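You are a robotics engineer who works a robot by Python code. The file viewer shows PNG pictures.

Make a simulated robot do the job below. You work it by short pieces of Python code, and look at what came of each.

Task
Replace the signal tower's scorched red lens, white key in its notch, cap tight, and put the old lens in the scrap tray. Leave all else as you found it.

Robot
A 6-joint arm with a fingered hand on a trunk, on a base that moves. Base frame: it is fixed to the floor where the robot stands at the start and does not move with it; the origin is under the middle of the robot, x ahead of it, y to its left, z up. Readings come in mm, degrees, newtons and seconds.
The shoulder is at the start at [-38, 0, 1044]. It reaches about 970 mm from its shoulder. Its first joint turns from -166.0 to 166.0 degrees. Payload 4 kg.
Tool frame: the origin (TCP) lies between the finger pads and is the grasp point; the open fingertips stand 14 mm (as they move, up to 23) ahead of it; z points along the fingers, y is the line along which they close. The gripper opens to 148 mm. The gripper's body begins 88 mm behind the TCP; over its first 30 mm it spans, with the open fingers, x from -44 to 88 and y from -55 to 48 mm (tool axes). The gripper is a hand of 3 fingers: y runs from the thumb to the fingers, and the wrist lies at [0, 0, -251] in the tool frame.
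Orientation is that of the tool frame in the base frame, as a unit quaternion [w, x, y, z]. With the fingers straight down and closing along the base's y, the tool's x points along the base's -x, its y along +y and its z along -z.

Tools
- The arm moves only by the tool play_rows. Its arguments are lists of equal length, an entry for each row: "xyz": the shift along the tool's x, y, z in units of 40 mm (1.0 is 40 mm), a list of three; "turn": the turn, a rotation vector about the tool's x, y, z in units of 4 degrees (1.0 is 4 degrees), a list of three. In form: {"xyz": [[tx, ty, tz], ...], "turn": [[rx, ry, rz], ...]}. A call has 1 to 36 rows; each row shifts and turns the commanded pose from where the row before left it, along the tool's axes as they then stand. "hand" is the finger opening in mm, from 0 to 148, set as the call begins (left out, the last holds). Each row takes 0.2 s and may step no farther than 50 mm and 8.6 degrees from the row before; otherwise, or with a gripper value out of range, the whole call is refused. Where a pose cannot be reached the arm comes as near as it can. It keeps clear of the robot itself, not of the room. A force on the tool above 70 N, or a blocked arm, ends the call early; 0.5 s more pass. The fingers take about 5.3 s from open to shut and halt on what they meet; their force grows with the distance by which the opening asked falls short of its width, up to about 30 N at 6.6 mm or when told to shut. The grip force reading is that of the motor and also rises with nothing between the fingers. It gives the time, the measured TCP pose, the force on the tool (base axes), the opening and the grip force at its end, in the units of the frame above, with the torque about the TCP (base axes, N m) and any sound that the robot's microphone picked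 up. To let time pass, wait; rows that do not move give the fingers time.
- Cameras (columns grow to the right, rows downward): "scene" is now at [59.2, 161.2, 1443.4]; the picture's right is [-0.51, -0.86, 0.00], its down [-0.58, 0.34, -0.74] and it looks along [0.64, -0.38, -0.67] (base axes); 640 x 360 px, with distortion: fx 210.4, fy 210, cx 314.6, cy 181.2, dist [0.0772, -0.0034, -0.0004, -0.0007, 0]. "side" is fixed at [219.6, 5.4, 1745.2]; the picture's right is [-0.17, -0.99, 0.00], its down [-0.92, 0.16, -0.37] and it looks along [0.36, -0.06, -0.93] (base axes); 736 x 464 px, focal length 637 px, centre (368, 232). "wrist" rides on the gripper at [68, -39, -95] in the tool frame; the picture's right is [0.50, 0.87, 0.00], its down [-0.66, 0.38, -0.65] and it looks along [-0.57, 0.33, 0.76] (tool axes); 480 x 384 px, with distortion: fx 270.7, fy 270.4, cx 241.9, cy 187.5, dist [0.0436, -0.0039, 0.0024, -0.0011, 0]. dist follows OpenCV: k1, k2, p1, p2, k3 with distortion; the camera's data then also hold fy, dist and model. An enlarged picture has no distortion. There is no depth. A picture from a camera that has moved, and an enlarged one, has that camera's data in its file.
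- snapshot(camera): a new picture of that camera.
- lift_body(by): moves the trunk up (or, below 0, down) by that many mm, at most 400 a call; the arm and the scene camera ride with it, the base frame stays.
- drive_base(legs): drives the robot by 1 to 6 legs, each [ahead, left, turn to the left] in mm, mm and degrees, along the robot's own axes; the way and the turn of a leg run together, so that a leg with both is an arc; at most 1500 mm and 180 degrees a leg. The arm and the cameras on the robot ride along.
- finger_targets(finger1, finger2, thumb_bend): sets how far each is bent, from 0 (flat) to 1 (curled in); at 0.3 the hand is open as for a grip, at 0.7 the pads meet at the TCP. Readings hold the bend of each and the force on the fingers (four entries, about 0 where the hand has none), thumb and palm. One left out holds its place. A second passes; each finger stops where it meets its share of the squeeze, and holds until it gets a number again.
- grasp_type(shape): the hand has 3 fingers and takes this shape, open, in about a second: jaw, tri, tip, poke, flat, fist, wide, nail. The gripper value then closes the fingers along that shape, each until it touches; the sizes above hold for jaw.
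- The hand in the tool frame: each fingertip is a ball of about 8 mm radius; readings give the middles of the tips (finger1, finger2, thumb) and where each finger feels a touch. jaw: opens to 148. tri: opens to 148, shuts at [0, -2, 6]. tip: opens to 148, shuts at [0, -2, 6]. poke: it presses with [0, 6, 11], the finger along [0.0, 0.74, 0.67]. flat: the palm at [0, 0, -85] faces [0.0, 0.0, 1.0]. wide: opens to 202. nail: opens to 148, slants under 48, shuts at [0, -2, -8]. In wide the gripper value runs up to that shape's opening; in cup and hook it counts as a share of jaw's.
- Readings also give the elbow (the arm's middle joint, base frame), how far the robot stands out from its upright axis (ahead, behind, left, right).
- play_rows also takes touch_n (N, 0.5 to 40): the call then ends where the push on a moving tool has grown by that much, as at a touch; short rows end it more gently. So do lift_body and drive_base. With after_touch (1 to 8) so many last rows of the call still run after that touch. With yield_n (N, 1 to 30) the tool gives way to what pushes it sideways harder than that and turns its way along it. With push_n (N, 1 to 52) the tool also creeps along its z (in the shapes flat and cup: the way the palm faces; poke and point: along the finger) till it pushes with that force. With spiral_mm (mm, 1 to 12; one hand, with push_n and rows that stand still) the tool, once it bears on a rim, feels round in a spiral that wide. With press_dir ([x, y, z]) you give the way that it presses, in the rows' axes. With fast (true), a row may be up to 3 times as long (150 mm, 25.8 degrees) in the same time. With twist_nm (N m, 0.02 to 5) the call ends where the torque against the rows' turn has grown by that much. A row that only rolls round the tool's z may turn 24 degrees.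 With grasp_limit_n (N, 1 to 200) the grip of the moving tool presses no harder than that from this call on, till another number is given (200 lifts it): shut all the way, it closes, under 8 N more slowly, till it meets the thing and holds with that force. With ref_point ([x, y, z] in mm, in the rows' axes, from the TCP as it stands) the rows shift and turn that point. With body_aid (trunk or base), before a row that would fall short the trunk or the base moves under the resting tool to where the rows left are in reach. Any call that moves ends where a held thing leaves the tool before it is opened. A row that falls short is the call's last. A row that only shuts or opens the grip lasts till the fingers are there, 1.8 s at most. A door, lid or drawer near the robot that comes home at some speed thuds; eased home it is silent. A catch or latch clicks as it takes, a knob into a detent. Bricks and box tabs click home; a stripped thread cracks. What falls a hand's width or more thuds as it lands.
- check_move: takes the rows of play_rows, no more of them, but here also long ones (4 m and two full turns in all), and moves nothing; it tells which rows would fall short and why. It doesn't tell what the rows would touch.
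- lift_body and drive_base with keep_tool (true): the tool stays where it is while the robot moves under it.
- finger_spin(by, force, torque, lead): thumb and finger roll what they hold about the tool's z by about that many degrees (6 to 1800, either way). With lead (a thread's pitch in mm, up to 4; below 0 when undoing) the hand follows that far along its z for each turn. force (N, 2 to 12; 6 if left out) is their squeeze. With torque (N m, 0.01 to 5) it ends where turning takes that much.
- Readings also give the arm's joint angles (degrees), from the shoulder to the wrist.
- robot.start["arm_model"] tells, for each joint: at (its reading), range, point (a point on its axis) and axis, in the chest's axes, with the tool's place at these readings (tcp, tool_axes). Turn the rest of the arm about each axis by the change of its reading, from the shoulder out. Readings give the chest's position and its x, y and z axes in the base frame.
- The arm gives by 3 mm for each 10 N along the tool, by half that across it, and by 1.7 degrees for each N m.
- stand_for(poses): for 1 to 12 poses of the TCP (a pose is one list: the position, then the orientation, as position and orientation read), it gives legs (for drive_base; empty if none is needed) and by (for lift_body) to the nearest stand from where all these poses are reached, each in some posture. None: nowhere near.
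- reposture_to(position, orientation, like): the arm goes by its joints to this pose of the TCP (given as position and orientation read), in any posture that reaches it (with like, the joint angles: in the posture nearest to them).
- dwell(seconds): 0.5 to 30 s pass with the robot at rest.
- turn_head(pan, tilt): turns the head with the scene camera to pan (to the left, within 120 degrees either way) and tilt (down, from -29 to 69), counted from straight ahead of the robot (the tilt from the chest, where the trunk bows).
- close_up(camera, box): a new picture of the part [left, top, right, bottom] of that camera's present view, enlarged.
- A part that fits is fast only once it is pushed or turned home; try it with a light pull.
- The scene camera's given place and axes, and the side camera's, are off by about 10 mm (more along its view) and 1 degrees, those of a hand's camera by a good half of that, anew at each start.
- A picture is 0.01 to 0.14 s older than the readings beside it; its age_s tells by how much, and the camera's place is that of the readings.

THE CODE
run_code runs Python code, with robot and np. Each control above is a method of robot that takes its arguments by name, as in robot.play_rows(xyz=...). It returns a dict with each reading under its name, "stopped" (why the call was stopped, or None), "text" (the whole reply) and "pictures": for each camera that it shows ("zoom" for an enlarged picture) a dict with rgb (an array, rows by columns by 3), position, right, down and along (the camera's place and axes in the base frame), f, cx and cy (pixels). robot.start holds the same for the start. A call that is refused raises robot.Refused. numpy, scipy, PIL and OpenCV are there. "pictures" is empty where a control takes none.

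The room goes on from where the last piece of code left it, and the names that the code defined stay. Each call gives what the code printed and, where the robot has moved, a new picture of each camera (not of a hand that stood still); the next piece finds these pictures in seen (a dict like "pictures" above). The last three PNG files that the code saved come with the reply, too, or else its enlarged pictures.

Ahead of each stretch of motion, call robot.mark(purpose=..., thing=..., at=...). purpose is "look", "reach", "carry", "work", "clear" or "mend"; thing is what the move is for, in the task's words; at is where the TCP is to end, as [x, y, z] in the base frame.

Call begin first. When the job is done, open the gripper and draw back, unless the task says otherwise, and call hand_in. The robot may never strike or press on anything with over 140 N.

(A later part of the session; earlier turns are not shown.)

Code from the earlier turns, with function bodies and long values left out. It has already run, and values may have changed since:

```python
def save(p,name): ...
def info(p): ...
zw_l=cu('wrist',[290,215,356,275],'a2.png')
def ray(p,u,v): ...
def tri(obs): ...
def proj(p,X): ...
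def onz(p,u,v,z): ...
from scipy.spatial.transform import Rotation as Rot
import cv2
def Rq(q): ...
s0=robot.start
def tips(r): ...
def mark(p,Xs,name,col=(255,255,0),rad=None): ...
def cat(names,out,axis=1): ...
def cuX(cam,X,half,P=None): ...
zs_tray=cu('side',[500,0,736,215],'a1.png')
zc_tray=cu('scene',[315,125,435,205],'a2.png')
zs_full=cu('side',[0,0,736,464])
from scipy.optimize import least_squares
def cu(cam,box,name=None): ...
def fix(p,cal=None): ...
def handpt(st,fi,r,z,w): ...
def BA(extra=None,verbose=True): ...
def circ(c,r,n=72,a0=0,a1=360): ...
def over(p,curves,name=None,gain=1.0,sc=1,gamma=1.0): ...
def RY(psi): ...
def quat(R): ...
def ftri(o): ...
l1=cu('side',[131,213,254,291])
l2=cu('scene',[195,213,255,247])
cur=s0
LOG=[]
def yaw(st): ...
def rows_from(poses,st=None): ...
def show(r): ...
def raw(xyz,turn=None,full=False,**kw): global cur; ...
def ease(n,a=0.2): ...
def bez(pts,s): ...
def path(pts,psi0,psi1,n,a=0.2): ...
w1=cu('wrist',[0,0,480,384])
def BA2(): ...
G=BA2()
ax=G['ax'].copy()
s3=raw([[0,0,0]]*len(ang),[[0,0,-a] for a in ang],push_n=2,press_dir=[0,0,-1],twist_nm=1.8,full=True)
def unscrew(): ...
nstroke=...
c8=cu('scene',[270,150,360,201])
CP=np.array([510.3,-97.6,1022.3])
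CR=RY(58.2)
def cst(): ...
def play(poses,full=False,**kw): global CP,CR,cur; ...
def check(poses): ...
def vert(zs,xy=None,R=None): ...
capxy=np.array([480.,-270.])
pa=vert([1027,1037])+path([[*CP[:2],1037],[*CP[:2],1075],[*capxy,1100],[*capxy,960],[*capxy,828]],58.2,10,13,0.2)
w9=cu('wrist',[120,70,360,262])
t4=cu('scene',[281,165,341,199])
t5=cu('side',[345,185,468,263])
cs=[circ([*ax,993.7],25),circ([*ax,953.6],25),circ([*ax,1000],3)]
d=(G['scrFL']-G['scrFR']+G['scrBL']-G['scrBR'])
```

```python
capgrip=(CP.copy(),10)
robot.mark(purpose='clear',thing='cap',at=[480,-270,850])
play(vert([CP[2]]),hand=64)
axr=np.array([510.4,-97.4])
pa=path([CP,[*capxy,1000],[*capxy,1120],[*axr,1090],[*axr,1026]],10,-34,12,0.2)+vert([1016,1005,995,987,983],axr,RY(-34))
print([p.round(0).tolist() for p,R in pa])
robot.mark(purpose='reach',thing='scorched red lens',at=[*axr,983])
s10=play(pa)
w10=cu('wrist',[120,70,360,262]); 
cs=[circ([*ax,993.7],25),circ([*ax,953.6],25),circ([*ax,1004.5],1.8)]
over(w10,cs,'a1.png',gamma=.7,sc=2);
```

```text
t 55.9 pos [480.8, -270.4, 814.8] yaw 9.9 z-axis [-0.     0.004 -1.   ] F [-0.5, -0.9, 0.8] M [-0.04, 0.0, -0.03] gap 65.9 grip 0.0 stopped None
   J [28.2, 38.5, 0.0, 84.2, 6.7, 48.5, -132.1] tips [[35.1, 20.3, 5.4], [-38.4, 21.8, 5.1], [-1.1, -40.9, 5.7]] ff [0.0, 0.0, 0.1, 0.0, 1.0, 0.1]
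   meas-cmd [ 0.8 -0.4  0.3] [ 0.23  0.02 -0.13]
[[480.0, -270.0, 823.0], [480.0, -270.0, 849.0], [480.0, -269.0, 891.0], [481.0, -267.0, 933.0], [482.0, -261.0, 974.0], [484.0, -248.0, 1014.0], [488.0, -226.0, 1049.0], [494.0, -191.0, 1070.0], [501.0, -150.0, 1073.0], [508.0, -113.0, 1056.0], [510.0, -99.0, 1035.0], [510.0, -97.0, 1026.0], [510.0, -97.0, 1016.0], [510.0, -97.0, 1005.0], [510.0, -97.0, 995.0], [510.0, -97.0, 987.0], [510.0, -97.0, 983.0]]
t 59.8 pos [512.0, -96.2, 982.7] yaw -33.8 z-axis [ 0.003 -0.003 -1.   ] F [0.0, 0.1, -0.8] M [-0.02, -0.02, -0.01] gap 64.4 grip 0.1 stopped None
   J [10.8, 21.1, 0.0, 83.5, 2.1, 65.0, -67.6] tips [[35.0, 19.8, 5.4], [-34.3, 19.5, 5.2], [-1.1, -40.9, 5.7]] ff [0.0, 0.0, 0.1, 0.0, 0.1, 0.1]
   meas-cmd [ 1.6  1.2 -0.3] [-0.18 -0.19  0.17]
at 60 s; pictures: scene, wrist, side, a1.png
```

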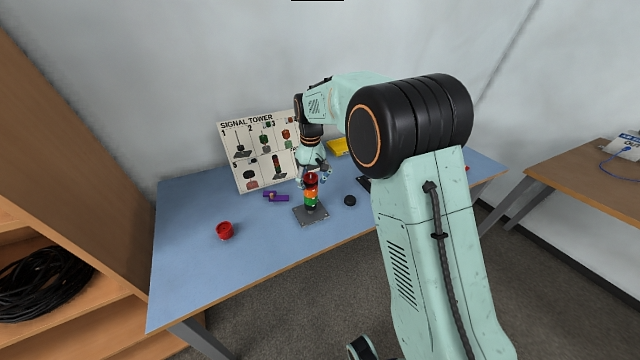

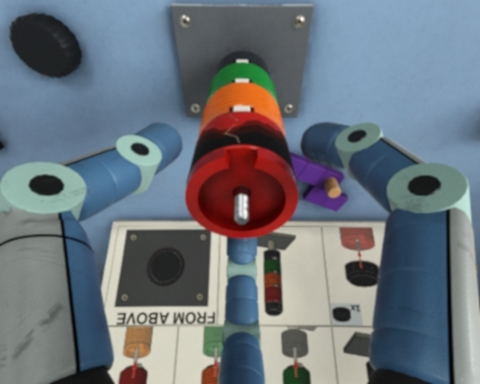

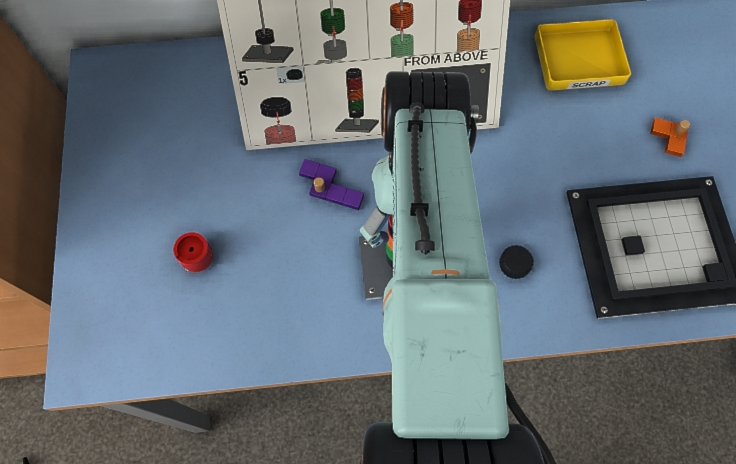

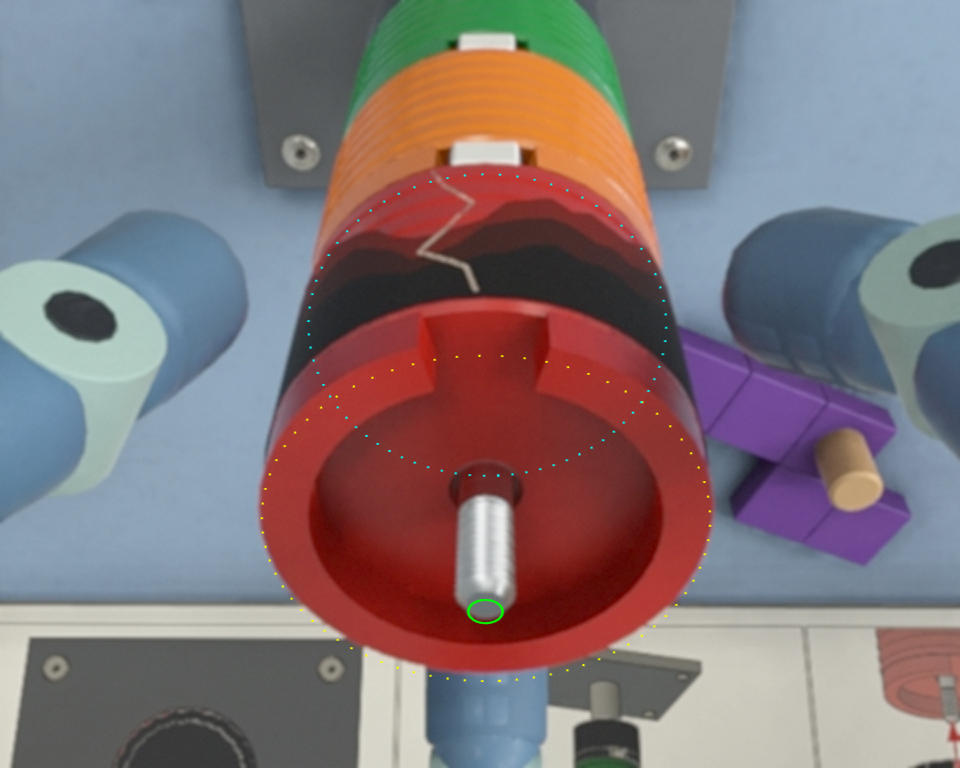

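```python
s11=play(vert([CP[2]]),hand=0,grasp_limit_n=18)
w11=cu('wrist',[120,70,360,262]); c11=cu('scene',[270,150,360,201])
robot.mark(purpose='carry',thing='scorched red lens',at=[*axr,1060])
s12=play(vert([985,988,992]+list(np.arange(997,1058,5.))+[1060]),touch_n=12,full=True)
w12=cu('wrist',[120,70,360,262]); c12=cu('scene',[270,140,370,206])
over(w11,cs,'a1.png',gamma=.7,sc=2);over(w12,cs,'a2.png',gamma=.7,sc=2);over(c12,cs,'a3.png',gamma=.7,sc=2);
```

```text
t 61.5 pos [511.7, -96.1, 982.6] yaw -33.8 z-axis [ 0.003 -0.003 -1.   ] F [-0.6, -0.5, 0.1] M [-0.03, 0.05, -0.02] gap 45.7 grip 18.1 stopped None
   J [10.8, 21.1, 0.0, 83.6, 2.0, 65.0, -67.5] tips [[25.9, 16.5, 5.2], [-25.1, 14.6, 4.9], [0.5, -29.5, 6.6]] ff [15.5, 14.3, 0.1, 0.1, 16.1, 0.0]
   meas-cmd [ 1.3  1.3 -0.4] [-0.18 -0.19  0.17]
time: 65.3
position: [510.4, -97.2, 1059.2]
orientation: [0.002, 0.291, 0.957, -0.001]
contact_force: [0.5, 0.9, -0.6]
wrist_torque: [-0.01, 0.02, 0.02]
finger_gap: 45.7
grasp_force: 17.8
shape: jaw
bend: [0.58, 0.59, 0.58]
finger forces: [17.7, 14.0, 0.0, 0.1, 17.1, 0.0]
fingertips: [[25.9, 16.5, 5.2], [-24.5, 15.4, 5.3], [0.5, -29.5, 6.6]]
touch: [[22.9, 12.4, 5.5], [-20.2, 13.4, 5.9], [1.0, -24.8, 5.1]]
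joint angles: [11.1, 18.1, 0.0, 75.5, 2.0, 76.0, -67.5]
elbow: [172.8, -29.3, 1357.2]
joints allow a turn about the tool's z of: [240.0, -100.0]
trunk travel left (down, up): [-195.0, 122.0]
robot x, y, heading: [3.5, 1.2, -0.2]
stands out: [579.0, 310.0, 362.0, 260.0]
chest position: [-67.7, -0.2, 1049.4]
chest axes: [[0.9836, 0.0, -0.1806], [0.0, 1.0, 0.0], [0.1806, 0.0, 0.9836]]
head pan, tilt: [-30.5, 42.4]
   meas-cmd [ 0.   0.2 -0.8] [-0.18 -0.19  0.17]
at 65 s; pictures: scene, wrist, side, a1.png, a2.png, a3.png
```

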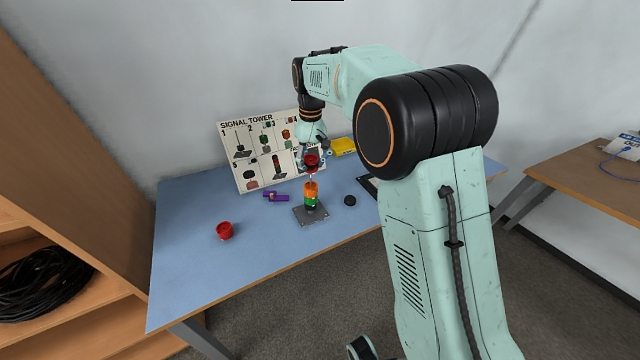

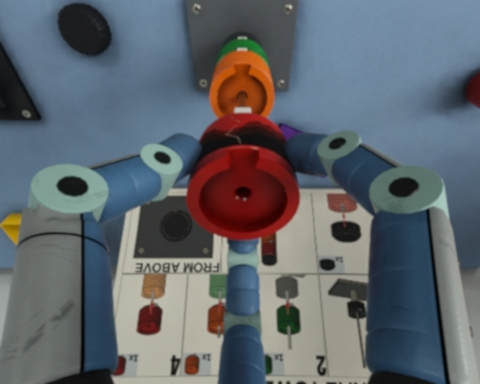

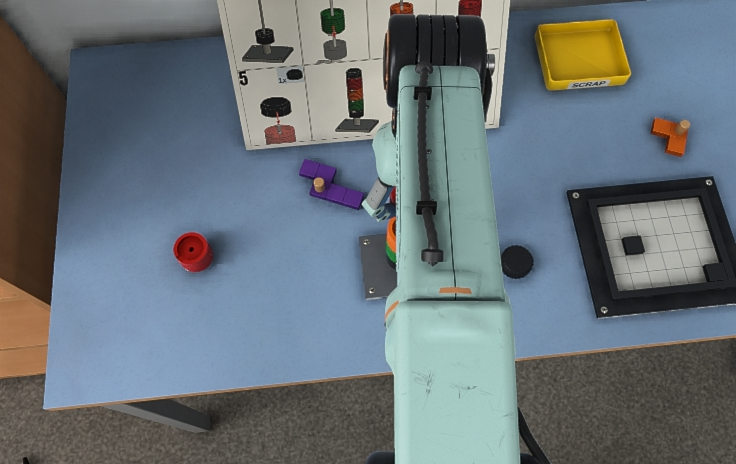

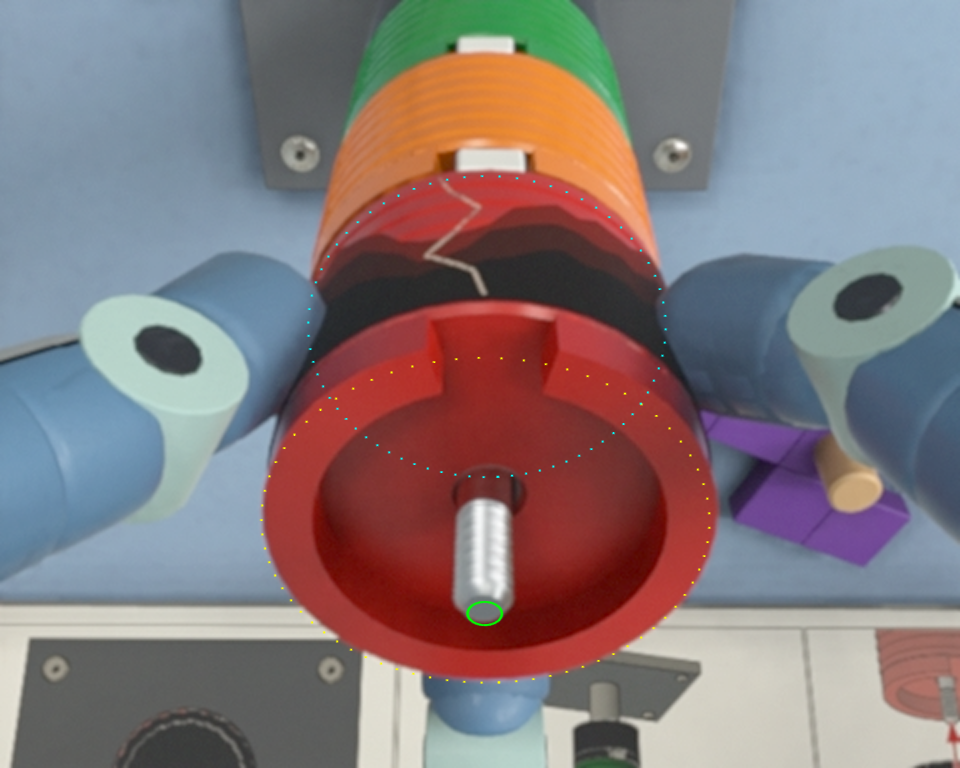

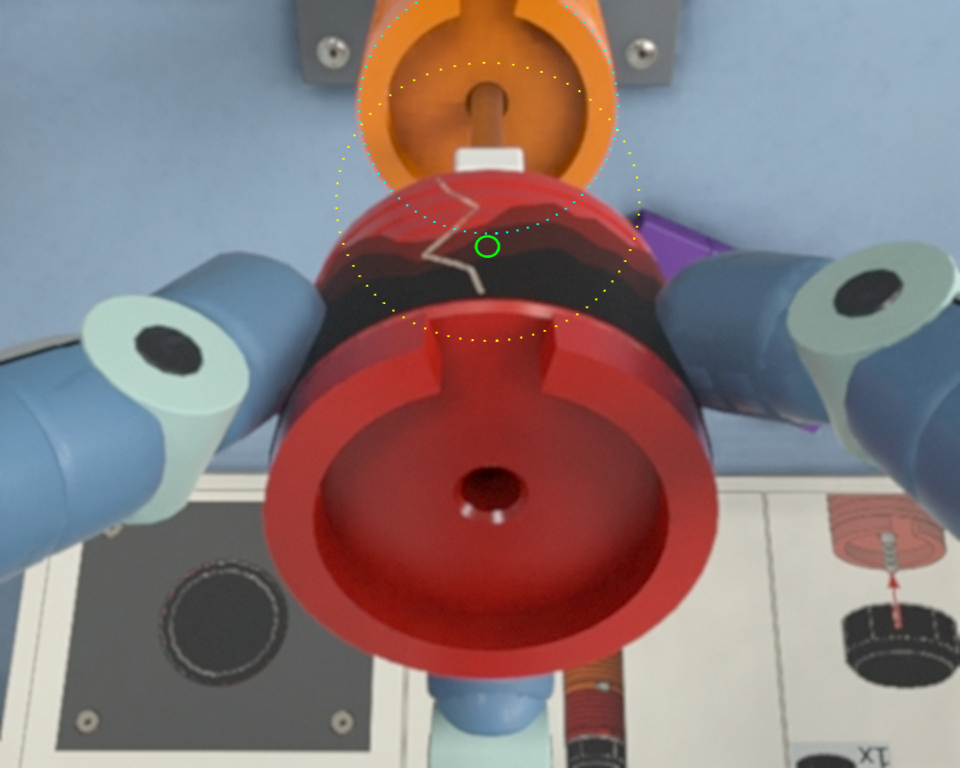

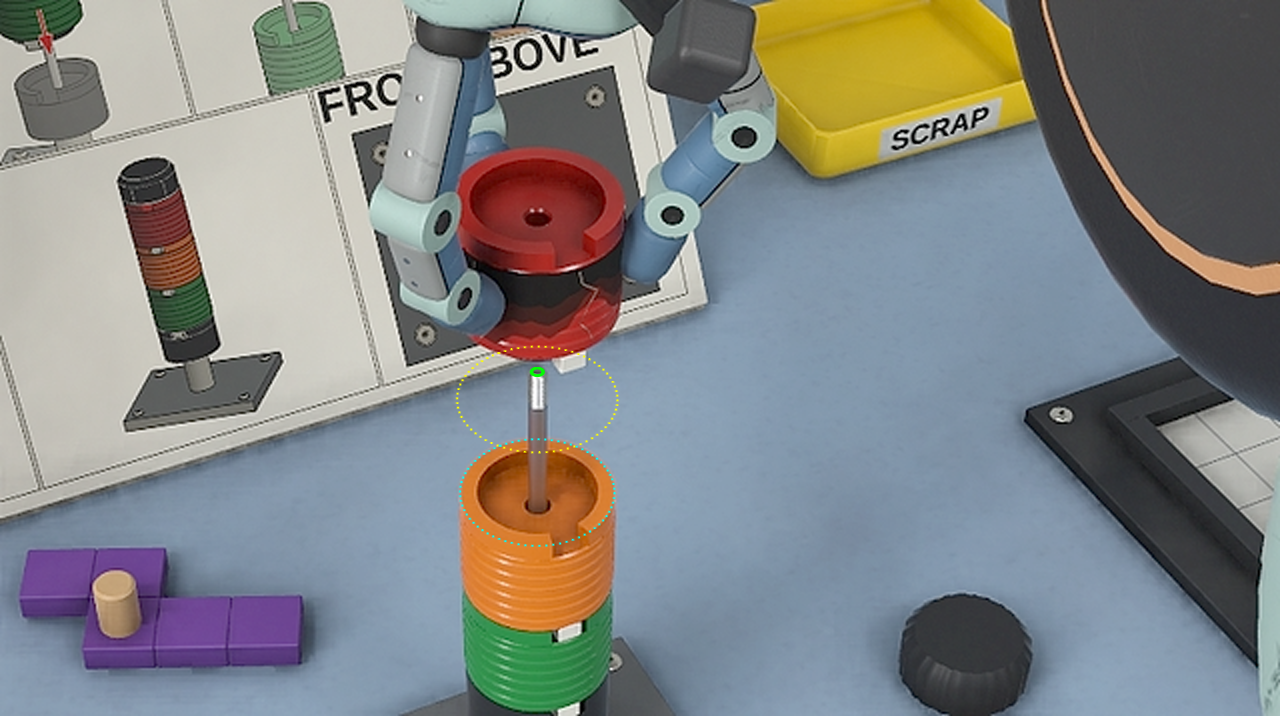

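```python
def undist(p,cam):
    K=np.array([[p['f'],0,p['cx']],[0,p.get('fy',p['f']),p['cy']],[0,0,1]]); K2=K.copy(); K2[1,1]=K[0,0]
    q={k:v for k,v in p.items() if k not in('fy','dist','model')}; q['rgb']=cv2.undistort(p['rgb'],K,np.array(p['dist']),None,K2); q['cam']=cam; return q
def line(a,b,n=40): return np.linspace(a,b,n)
grid=[np.concatenate([line([x,0,100],[x,0,900],17) for x in [0]]),line([100,0,100],[100,0,900],17),line([200,0,100],[200,0,900],17),line([300,0,100],[300,0,900],17)]
over(w1,grid,'a1.png',sc=3,gamma=.8)
over(undist(s3['pictures']['wrist'],'wrist'),grid,'a2.png',sc=3,gamma=.8) if s3['pictures'] else print('no pic')
over(undist(s0['pictures']['scene'],'scene'),grid,'a3.png',sc=2,gamma=.8);
print('edge',[onz(fix(zs_full),u,v,798.5) for u,v in [(44,408),(490,364),(730,339)]])
print('tray BL',ftri([(zs_tray,311,56),(zc_tray,109,77)]))
print('tray BR',ftri([(zs_tray,474,44),(zc_tray,200,53)]))
print('tray FL',ftri([(zs_tray,338,175),(zc_tray,152,123)]))
for u,v in [(311,56),(474,44),(338,175),(507,161)]: print(onz(fix(zs_tray),u,v,824))
print('card BR',onz(fix(zs_tray),224,275,802))
```

```text
no pic
edge [array([388.94 , 443.065, 798.5  ]), array([ 339.009, -195.463,  798.5  ]), array([ 312.906, -553.909,  798.5  ])]
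tray BL (array([ 897.2, -420.5,  818.4]), [0.2, 0.2])
tray BR (array([ 883.1, -553.1,  822.3]), [0.1, 0.1])
tray FL (array([ 779.7, -406.8,  823.7]), [1.1, 1.1])
[ 893.146 -417.735  824.   ]
[ 881.782 -552.05   824.   ]
[ 778.793 -407.58   824.   ]
[ 768.364 -542.077  824.   ]
card BR [ 719.003 -304.89   802.   ]
at 65 s; pictures: a1.png, a3.png
```

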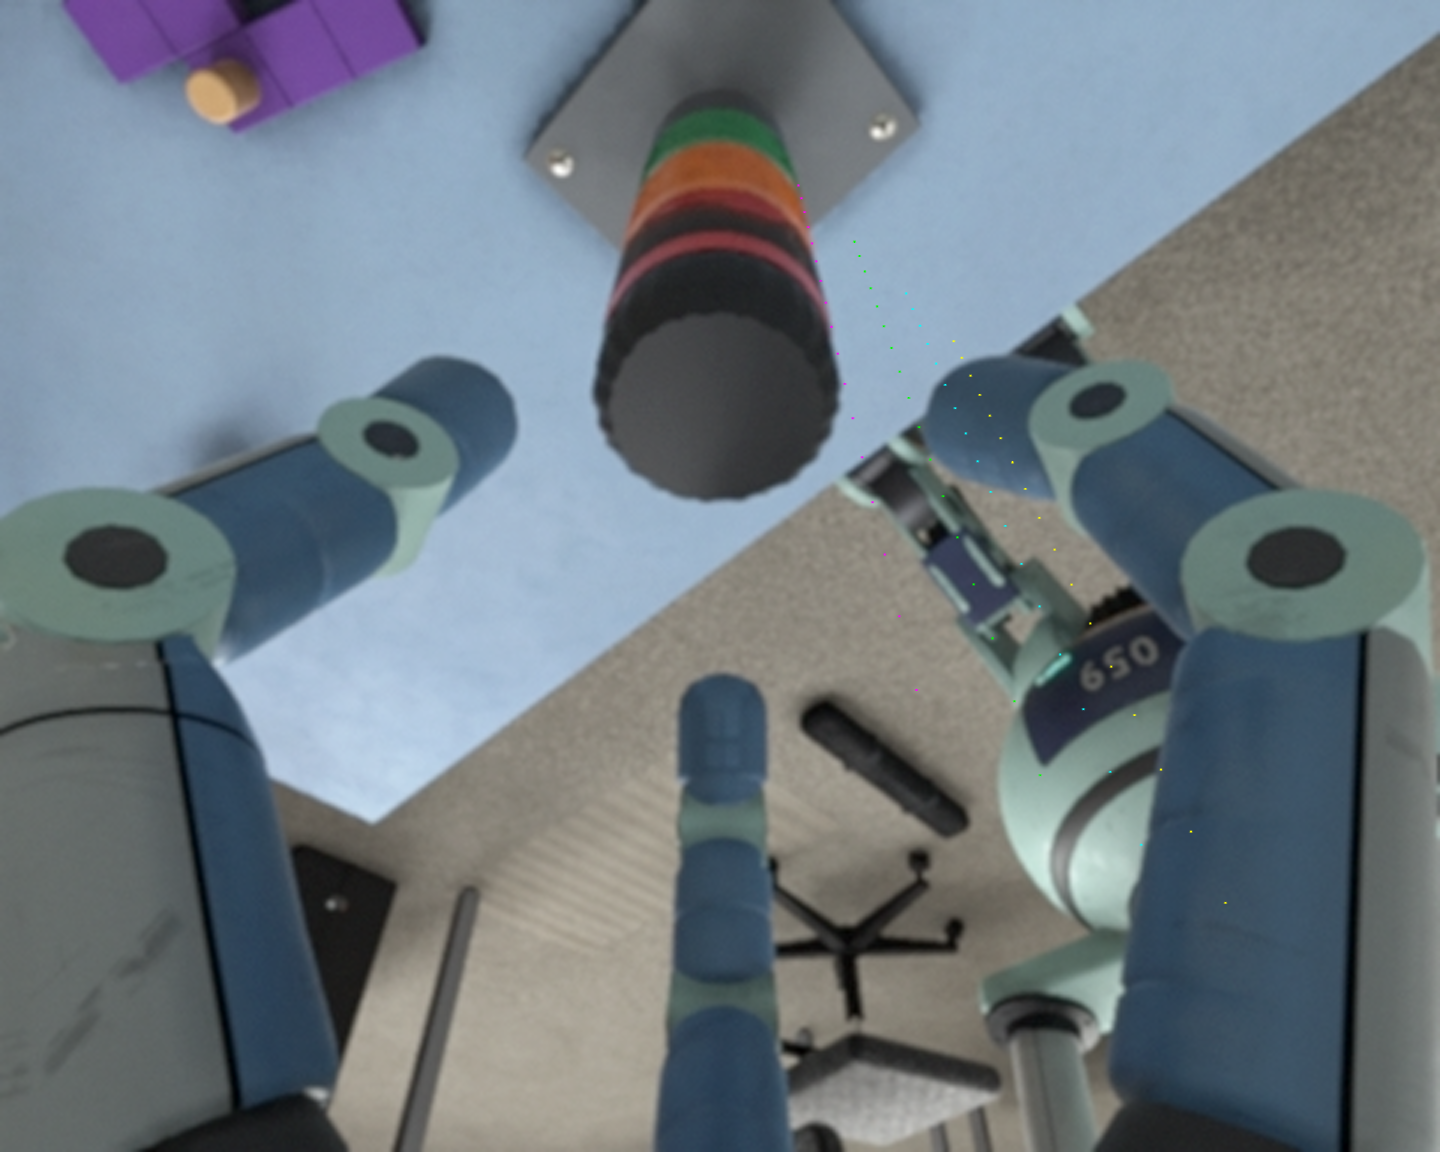

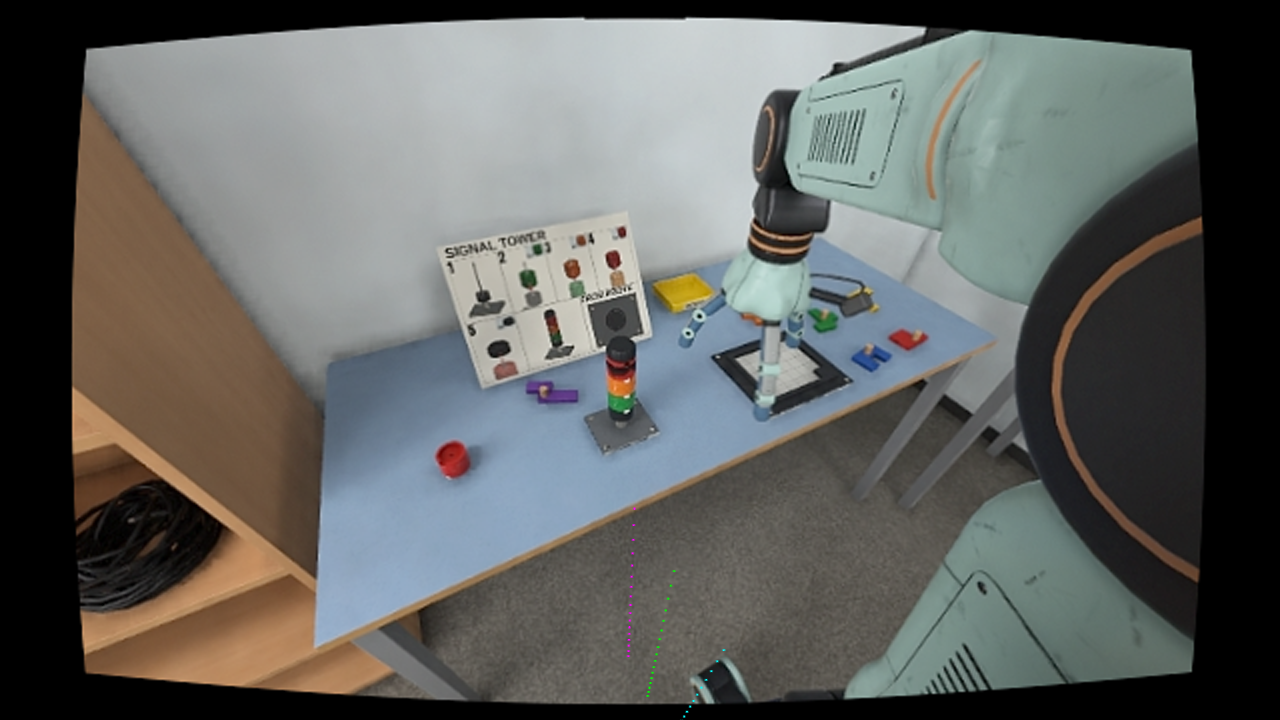

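```python
sc0=undist(s0['pictures']['scene'],'scene')
print('right knee',ftri([(sc0,360,340),(w1,1060/3,335/3)]))
o1,d1=ray(fix(w1),1075/3,315/3); o2,d2=ray(fix(w1),850/3,490/3)
M=np.diag([1,-1,1]); o2=M@o2; d2=M@d2
t=np.linalg.lstsq(np.stack([d1,-d2],1),o2-o1,rcond=None)[0]; print('sym knee',o1+t[0]*d1,o2+t[1]*d2)
# body silhouette distance from trunk axis
c=np.array([-67.7,0,1049.4]); a=np.array([0.1806,0,0.9836])
for off in [0,30]:
  for u,v in [(1020,690),(1002,750),(1000,800),(1020,860),(1060,910),(1053,850)]:
    o,d=ray(fix(w1),u/3,v/3); cc=c+off*np.array([0.9836,0,-0.1806]); t=np.linalg.lstsq(np.stack([d,-a],1),cc-o,rcond=None)[0]
    print(off,(u,v),(o+t[0]*d).round(0),np.linalg.norm(o+t[0]*d-cc-t[1]*a).round(0))
for u,v in [(1120,665),(1115,605),(1160,755)]:
    o,d=ray(fix(w1),u/3,v/3); print('y=0',o-d*o[1]/d[1])
print('table leg R',onz(fix(sc0),430,249,0),'table FR',onz(fix(sc0),498,171,798))
print('card TR'); o,d=ray(fix(sc0),313.5,106); 
n=np.cross(G['cardTR']-G['cardBR'],G['cardBL']-G['cardBR']); print(o+d*((G['cardBR']-o)@n)/(d@n))
```

```text
right knee (array([ 106.6, -110.4,  422. ]), [10.1, 10.1])
sym knee [ 101.858 -139.539  412.301] [ 108.589 -139.343  408.132]
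0 (1020, 690) [-90. 117. 597.] 131.0
0 (1002, 750) [-55. 139. 677.] 160.0
0 (1000, 800) [-37. 146. 736.] 170.0
0 (1020, 860) [-31. 141. 798.] 163.0
0 (1060, 910) [-38. 125. 844.] 141.0
0 (1053, 850) [-52. 121. 790.] 136.0
30 (1020, 690) [-61. 105. 621.] 118.0
30 (1002, 750) [-29. 126. 698.] 145.0
30 (1000, 800) [-11. 133. 754.] 155.0
30 (1020, 860) [ -5. 128. 814.] 148.0
30 (1060, 910) [-12. 112. 858.] 127.0
30 (1053, 850) [-25. 108. 806.] 122.0
y=0 [-25.551   0.    683.002]
y=0 [-105.029    0.     552.497]
y=0 [-14.528   0.    780.457]
table leg R [  312.384 -1039.414     0.   ] table FR [  279.095 -1051.661   798.   ]
card TR
[ 866.176 -313.338 1063.255]
at 65 s; pictures: none, as the robot has not moved
```

```python
for rad in [680,695,705,715]:
    for az,psi in [(-12,-34),(51,-75)]:
        tgt=np.array([-38+rad*np.cos(np.radians(az)),rad*np.sin(np.radians(az))])
        xyz,turn=rows_from(path([CP,[*(tgt*.9),1060],[*tgt,880]],-34,psi,10,0)+vert([834],tgt,RY(psi)),cst())
        print(rad,az,robot.check_move(xyz=xyz,turn=turn)['text'].split('\n')[0])
```

```text
680 -12 every row is in reach
680 51 every row is in reach
695 -12 every row is in reach
695 51 every row is in reach
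705 -12 every row is in reach
705 51 every row is in reach
715 -12 every row is in reach
715 51 every row is in reach
at 65 s; pictures: scene, wrist, side
```

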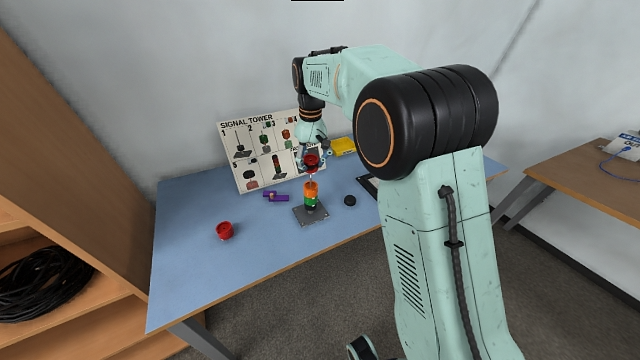

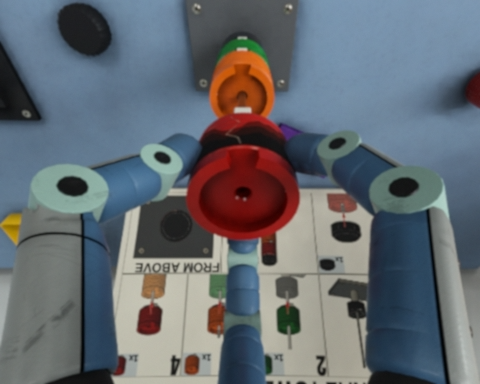

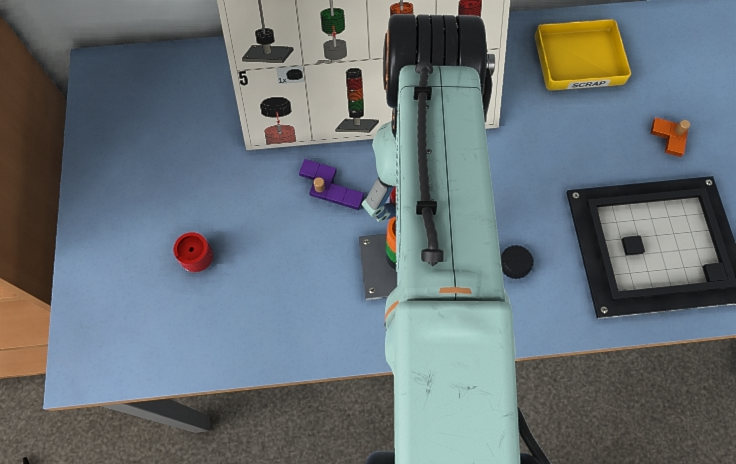

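```python
robot.mark(purpose='carry',thing='scorched red lens',at=[824,-474,837])
play(path([CP,[560,-140,1062]],-34,-34,4,0.4))
r=robot.drive_base(legs=[[177,-331,0]]); cur=r; print(r['text'])
```

```text
t 66.6 pos [560.0, -136.9, 1062.7] yaw -33.8 z-axis [ 0.002 -0.001 -1.   ] F [-1.0, -0.1, -0.6] M [0.0, 0.04, 0.02] gap 45.7 grip 18.1 stopped None
   J [14.2, 29.1, 0.0, 56.5, 2.5, 84.2, -70.3] tips [[25.9, 16.5, 5.2], [-25.3, 14.6, 5.2], [0.5, -29.5, 6.6]] ff [17.6, 13.8, 0.1, 0.0, 17.0, 0.0]
   meas-cmd [0.  3.1 0.7] [-0.03 -0.11  0.17]
time: 70.3
position: [740.1, -465.4, 1063.3]
orientation: [0.001, 0.29, 0.957, 0.0]
contact_force: [-0.3, -0.3, -0.1]
wrist_torque: [-0.01, 0.03, 0.04]
finger_gap: 45.4
grasp_force: 18.2
shape: jaw
bend: [0.58, 0.59, 0.58]
finger forces: [17.2, 13.0, 0.0, 0.1, 17.1, 0.0]
fingertips: [[25.9, 16.5, 5.2], [-25.3, 14.6, 5.2], [0.5, -29.5, 6.6]]
touch: [[23.8, 11.5, 5.1], [-19.5, 13.3, 4.9], [0.8, -24.9, 6.5]]
joint angles: [14.2, 29.0, 0.0, 56.7, 2.5, 84.0, -70.3]
elbow: [404.2, -385.4, 1308.5]
trunk travel left (down, up): [-195.0, 122.0]
robot x, y, heading: [176.9, -334.6, 0.2]
stands out: [630.0, 310.0, 361.0, 260.0]
chest position: [112.0, -332.1, 1049.4]
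chest axes: [[0.9835, 0.0032, -0.1807], [-0.0032, 1.0, 0.0002], [0.1807, 0.0004, 0.9835]]
head pan, tilt: [-30.5, 42.4]
at 70 s; pictures: scene, wrist, side
```

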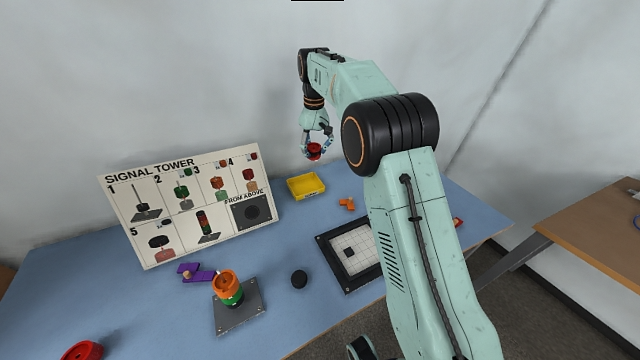

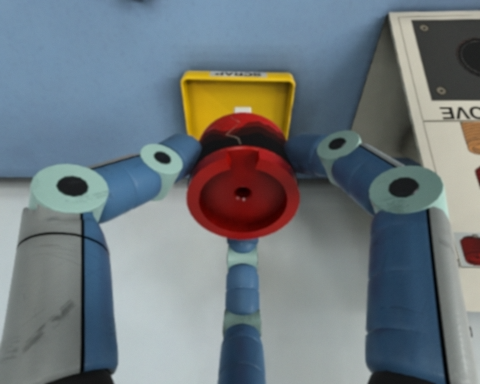

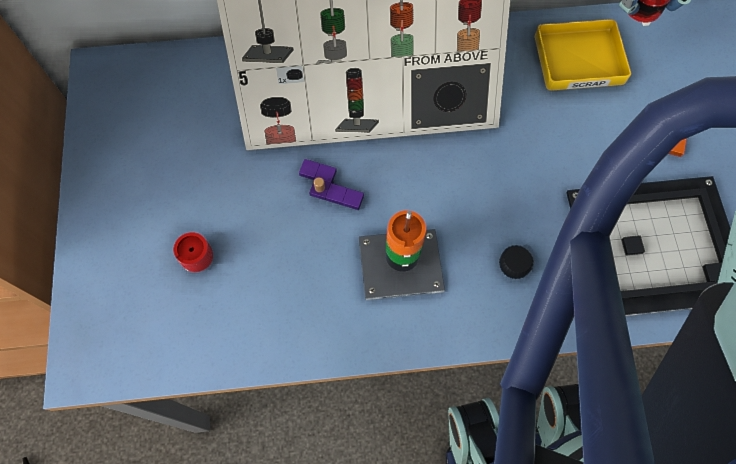

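```python
s13=cur
w13=cu('wrist',[120,20,360,212]); c13=cu('scene',[180,255,320,340])
tr=np.array([[893,-418,823],[882,-552,823],[768,-542,823],[779,-407,823]])
trl=np.concatenate([line(tr[i],tr[(i+1)%4]) for i in range(4)])
over(w13,[trl,circ([824,-474,801],25)],'a1.png',sc=2,gamma=.8)
scr=np.array([G[k] for k in ['scrFL','scrFR','scrBR','scrBL']])
over(c13,[circ([*ax,953.6],25),circ([*ax,1004.5],1.8),scr,circ([*capxy,820],20.7)],'a2.png',sc=2,gamma=.7);
```

```text
at 70 s; pictures: a1.png, a2.png
```

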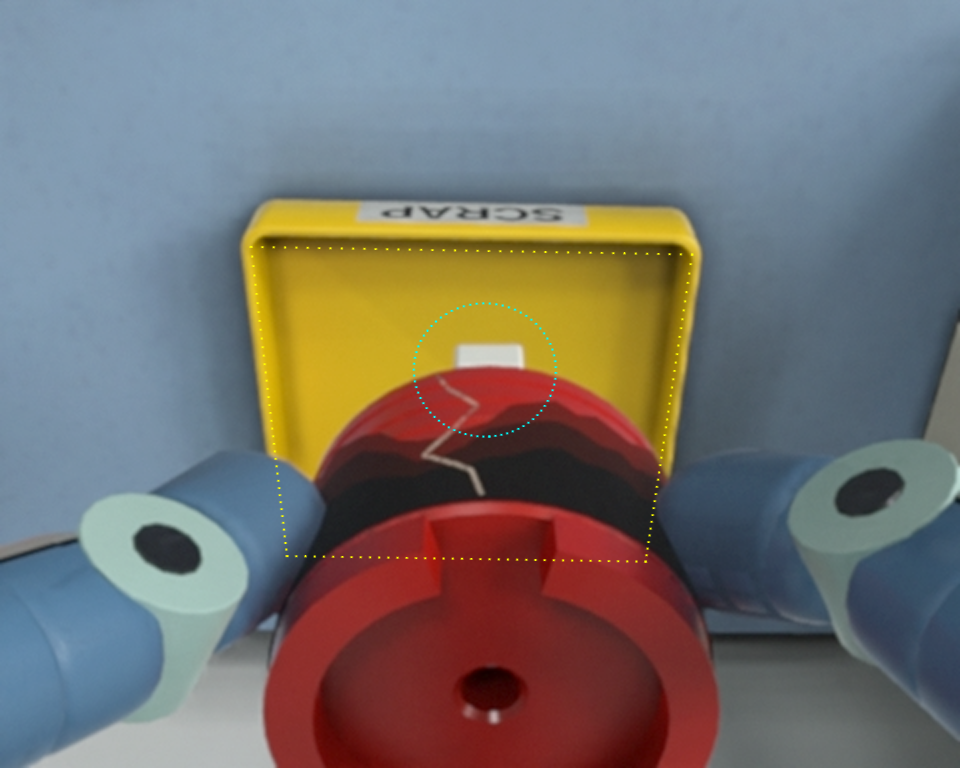

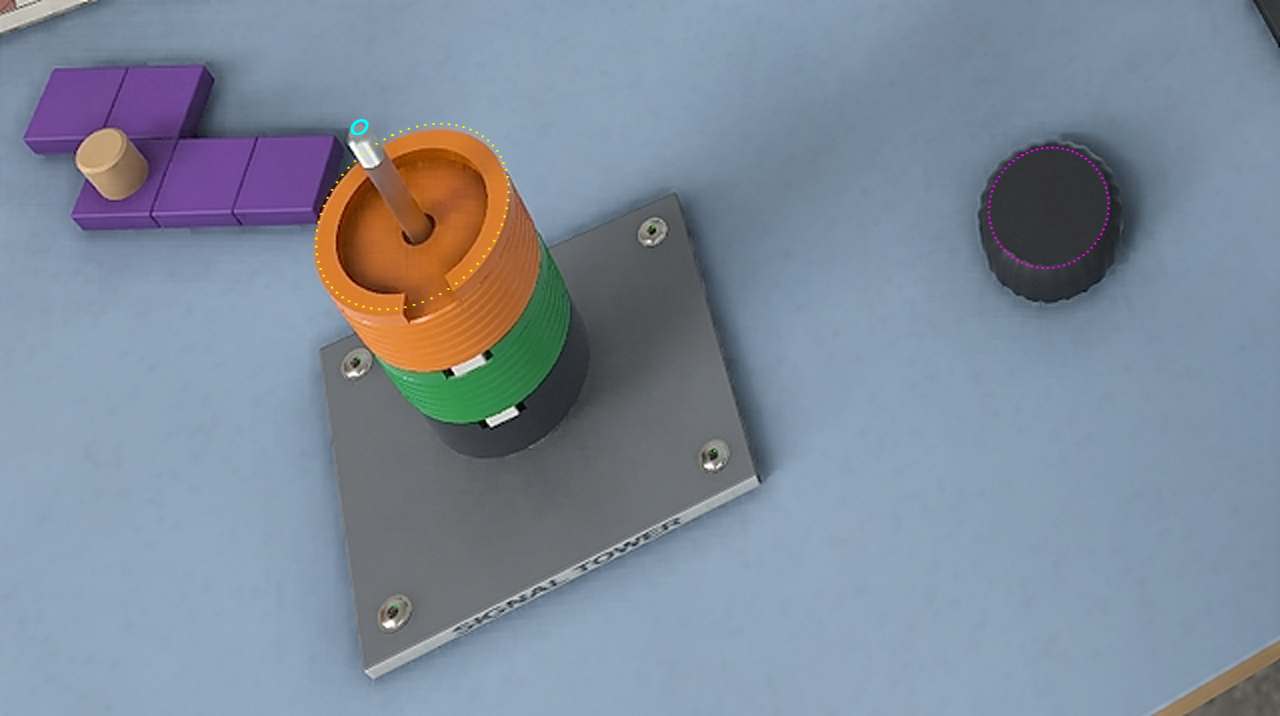

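```python
Rz=Rot.from_euler('z',0.18,degrees=True).as_matrix()
CP=np.array([112.0,-332.1,1049.4])+Rz@(CP-np.array([-67.7,-0.2,1049.4])); CR=Rz@CR; print(CP)
tp=np.array([822.,-476.])
pa=path([CP,[*tp,960],[*tp,848]],-33.82,-34,9,0.3)
check(pa+vert([834],tp,RY(-34)))
robot.mark(purpose='carry',thing='scorched red lens',at=[*tp,837])
play(pa)
if not cur['stopped']:
    s14=play(vert(np.arange(845.5,828,-2.5)),touch_n=3,full=True)
```

```text
[ 740.136 -469.927 1062.   ]
every row is in reach
fingertips at the last pose, as now bent (base frame): [[810.0, -445.0, 830.0], [852.0, -474.0, 830.0], [806.0, -498.0, 829.0]]
t 72.5 pos [822.4, -474.3, 849.2] yaw -33.7 z-axis [ 0.002 -0.001 -1.   ] F [-0.1, -0.3, -0.8] M [0.02, 0.01, -0.01] gap 45.5 grip 18.3 stopped None
   J [12.4, 54.4, 0.0, 43.5, 2.3, 71.8, -69.0] tips [[25.9, 16.5, 5.2], [-24.3, 15.8, 6.1], [0.5, -29.5, 6.6]] ff [18.1, 13.4, 0.0, 0.1, 17.6, 0.0]
   meas-cmd [0.4 1.7 1.2] [-0.03 -0.11  0.28]
time: 74.4
position: [822.9, -473.2, 837.7]
orientation: [0.001, 0.29, 0.957, 0.0]
contact_force: [1.2, 0.0, 0.3]
wrist_torque: [0.0, -0.04, -0.02]
finger_gap: 45.4
grasp_force: 18.1
shape: jaw
bend: [0.58, 0.59, 0.58]
finger forces: [18.7, 13.6, 0.1, 0.0, 18.0, 0.0]
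fingertips: [[25.9, 16.5, 5.2], [-24.3, 15.8, 6.1], [0.5, -29.5, 6.6]]
touch: [[23.3, 12.8, 5.1], [-21.1, 12.3, 6.3], [1.1, -24.5, 6.2]]
joint angles: [12.2, 55.2, 0.0, 43.7, 2.2, 70.7, -68.9]
elbow: [490.9, -401.5, 1165.5]
joints allow a turn about the tool's z of: [240.0, -100.0]
trunk travel left (down, up): [-195.0, 122.0]
robot x, y, heading: [177.0, -334.8, 0.2]
stands out: [712.0, 310.0, 362.0, 260.0]
chest position: [111.9, -332.0, 1049.4]
chest axes: [[0.9836, 0.0032, -0.1805], [-0.0032, 1.0, 0.0], [0.1805, 0.0006, 0.9836]]
head pan, tilt: [-30.5, 42.4]
stopped in row 7: the force on the tool changed by as much as was asked; the commanded pose now lies on the row's line, as far along as the tool got
   meas-cmd [0.9 2.8 0. ] [-0.03 -0.11  0.28]
at 74 s; pictures: scene, wrist, side
```

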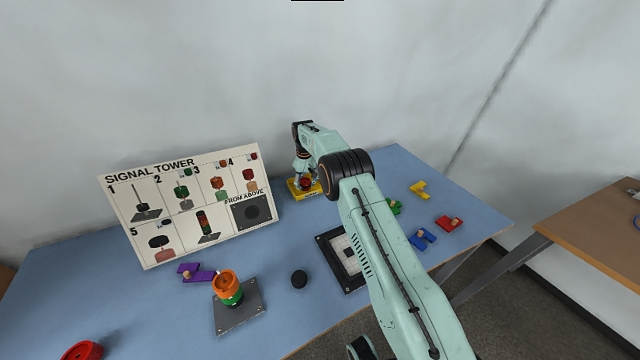

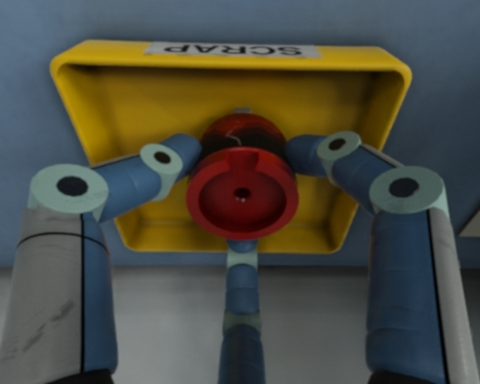

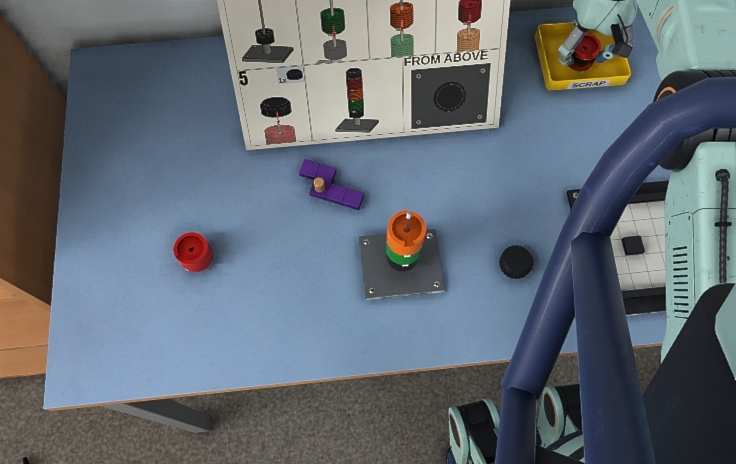

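```python
def fitcircle(obs,r=25,z=None,x0=None):
    def res(x):
        zz=x[2] if z is None else z
        return [np.linalg.norm(onz(fix(p),u,v,zz)[:2]-x[:2])-r for p,L in obs for u,v in L]+[1e-4*(x[2]-x0[2])]
    s=least_squares(res,x0); return s.x,np.std(s.fun)
h=lambda L:[(u/2,v/2) for u,v in L]
obs=[(l1,h([(725,229),(600,277),(510,420),(680,607),(830,548),(912,400),(860,280)])),(l2,h([(650,173),(520,215),(445,330),(620,403),(720,335),(757,260),(720,190)])),(zw_l,h([(540,402),(420,437),(366,505),(480,570),(590,547)]))]
print(fitcircle(obs,x0=[577,210,844])); print(fitcircle(obs,z=844.5,x0=[577,210,844]))
for p,L in [(l1,[(538,528),(610,591),(571,505),(631,555)]),(l2,[(478,401),(543,423),(503,378),(554,396)])]:
    c,_=fitcircle([o for o in obs if o[0] is p],z=844.5,x0=[577,210,844])
    A=[np.degrees(np.arctan2(*(onz(fix(p),u/2,v/2,844.5)[:2]-c[:2])[::-1])) for u,v in L]; print(c,np.round(A,1),np.mean(A))
from scipy.interpolate import CubicSpline, PchipInterpolator
def spl(pts,psi0,psi1,n,a=0.2,t0=0,t1=1):
    pts=np.array(pts,float); L=np.r_[0,np.cumsum(np.linalg.norm(np.diff(pts,axis=0),axis=1))]
    f=PchipInterpolator(L/L[-1],pts); s=ease(n,a)
    return [(f(t),RY(psi0+(psi1-psi0)*np.clip((t-t0)/(t1-t0),0,1))) for t in s]
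nl=np.array([576.5,210.])
pa=spl([CP,[*CP[:2],882],[770,-455,975],[640,-330,1050],[575,-100,1062],[570,80,1035],[575,195,950],[*nl,905],[*nl,880]],-34,-76,28,0.15,0.05,0.95)
print([p.round(0).tolist() for p,R in pa]); print(max(np.linalg.norm(pa[i+1][0]-pa[i][0]) for i in range(len(pa)-1)))
check(pa)
```

```text
(array([576.579, 210.49 , 843.978]), np.float64(0.5109897291932949))
(array([576.194, 210.261, 844.   ]), np.float64(0.5225090723603868))
[576.12  210.326 844.   ] [116.7 146.5 116.2 146.6] 131.5125669390559
[576.345 210.498 844.   ] [118.6 147.1 118.3 146.7] 132.6675197774096
[[822.0, -476.0, 843.0], [822.0, -476.0, 858.0], [822.0, -476.0, 882.0], [814.0, -473.0, 915.0], [790.0, -464.0, 952.0], [765.0, -452.0, 980.0], [737.0, -434.0, 1002.0], [706.0, -409.0, 1021.0], [675.0, -378.0, 1037.0], [650.0, -346.0, 1047.0], [632.0, -314.0, 1052.0], [617.0, -278.0, 1055.0], [602.0, -238.0, 1058.0], [590.0, -196.0, 1060.0], [581.0, -154.0, 1061.0], [576.0, -112.0, 1062.0], [574.0, -71.0, 1061.0], [572.0, -29.0, 1057.0], [571.0, 13.0, 1050.0], [570.0, 54.0, 1042.0], [570.0, 91.0, 1031.0], [571.0, 130.0, 1012.0], [573.0, 166.0, 986.0], [575.0, 192.0, 955.0], [576.0, 207.0, 924.0], [576.0, 210.0, 900.0], [576.0, 210.0, 885.0], [576.0, 210.0, 880.0]]
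45.730027544633145
every row is in reach
fingertips at the last pose, as now bent (base frame): [[586.0, 242.0, 871.0], [597.0, 193.0, 870.0], [547.0, 206.0, 870.0]]
at 74 s; pictures: scene, wrist, side
```

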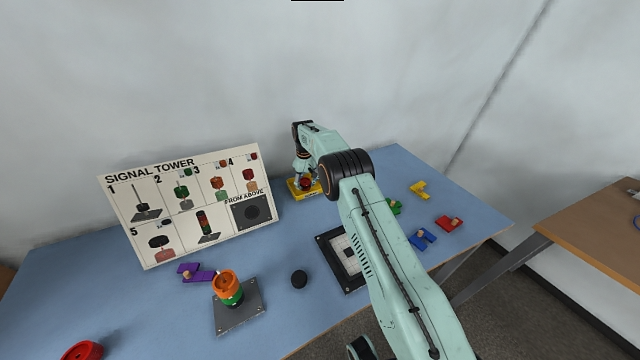

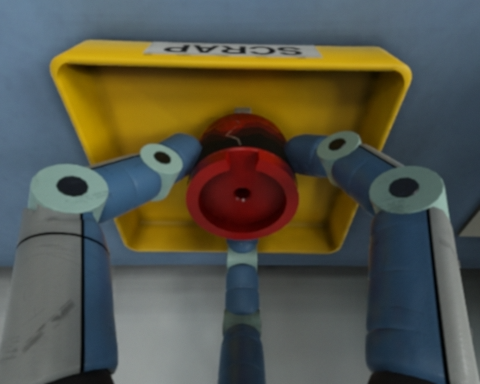

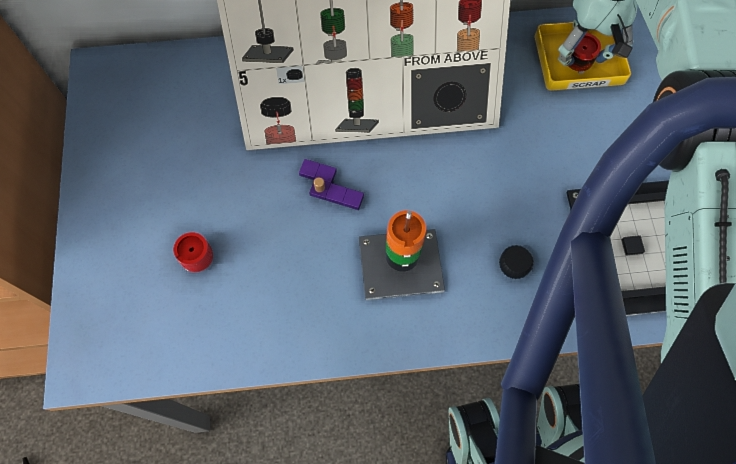

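```python
robot.mark(purpose='clear',thing='scorched red lens',at=[822,-476,882])
play(vert([CP[2]]),hand=64)
pa=spl([CP,[*CP[:2],882],[770,-455,975],[640,-330,1050],[575,-100,1062],[570,80,1035],[575,195,950],[*nl,905],[*nl,872]],-34,-78,28,0.15,0.05,0.95)
robot.mark(purpose='reach',thing='new red lens',at=[*nl,834])
s15=play(pa)
w15=cu('wrist',[120,70,360,262])
over(w15,[circ([*nl,844.3],25),circ([*nl,804.3],25),circ([*nl,837.3],4.3)],'a1.png',sc=2,gamma=.7);
```

```text
t 75.4 pos [822.9, -473.2, 837.3] yaw -33.7 z-axis [ 0.002 -0.001 -1.   ] F [0.1, -0.3, -0.2] M [0.03, -0.01, 0.01] gap 64.6 grip 0.1 stopped None
   J [12.3, 55.3, 0.0, 43.7, 2.2, 70.7, -68.9] tips [[33.2, 20.0, 5.1], [-35.1, 20.2, 5.7], [-0.3, -39.7, 6.3]] ff [0.0, 0.1, 0.0, 0.0, 0.1, 0.0]
   meas-cmd [ 0.9  2.8 -0.4] [-0.03 -0.11  0.28]
t 81.4 pos [575.9, 212.2, 869.0] yaw -77.8 z-axis [ 0.004 -0.001 -1.   ] F [-0.9, 0.4, 0.0] M [0.0, 0.02, 0.0] gap 64.5 grip 0.1 stopped None
   J [-52.6, 57.5, 0.0, 41.5, -8.8, 74.8, 42.5] tips [[33.2, 20.0, 5.1], [-35.1, 20.2, 5.7], [-0.3, -39.7, 6.3]] ff [0.0, 0.0, 0.0, 0.1, 0.0, 0.0]
   meas-cmd [-0.6  2.2 -3. ] [-0.06 -0.25  0.18]
at 81 s; pictures: scene, wrist, side, a1.png
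```

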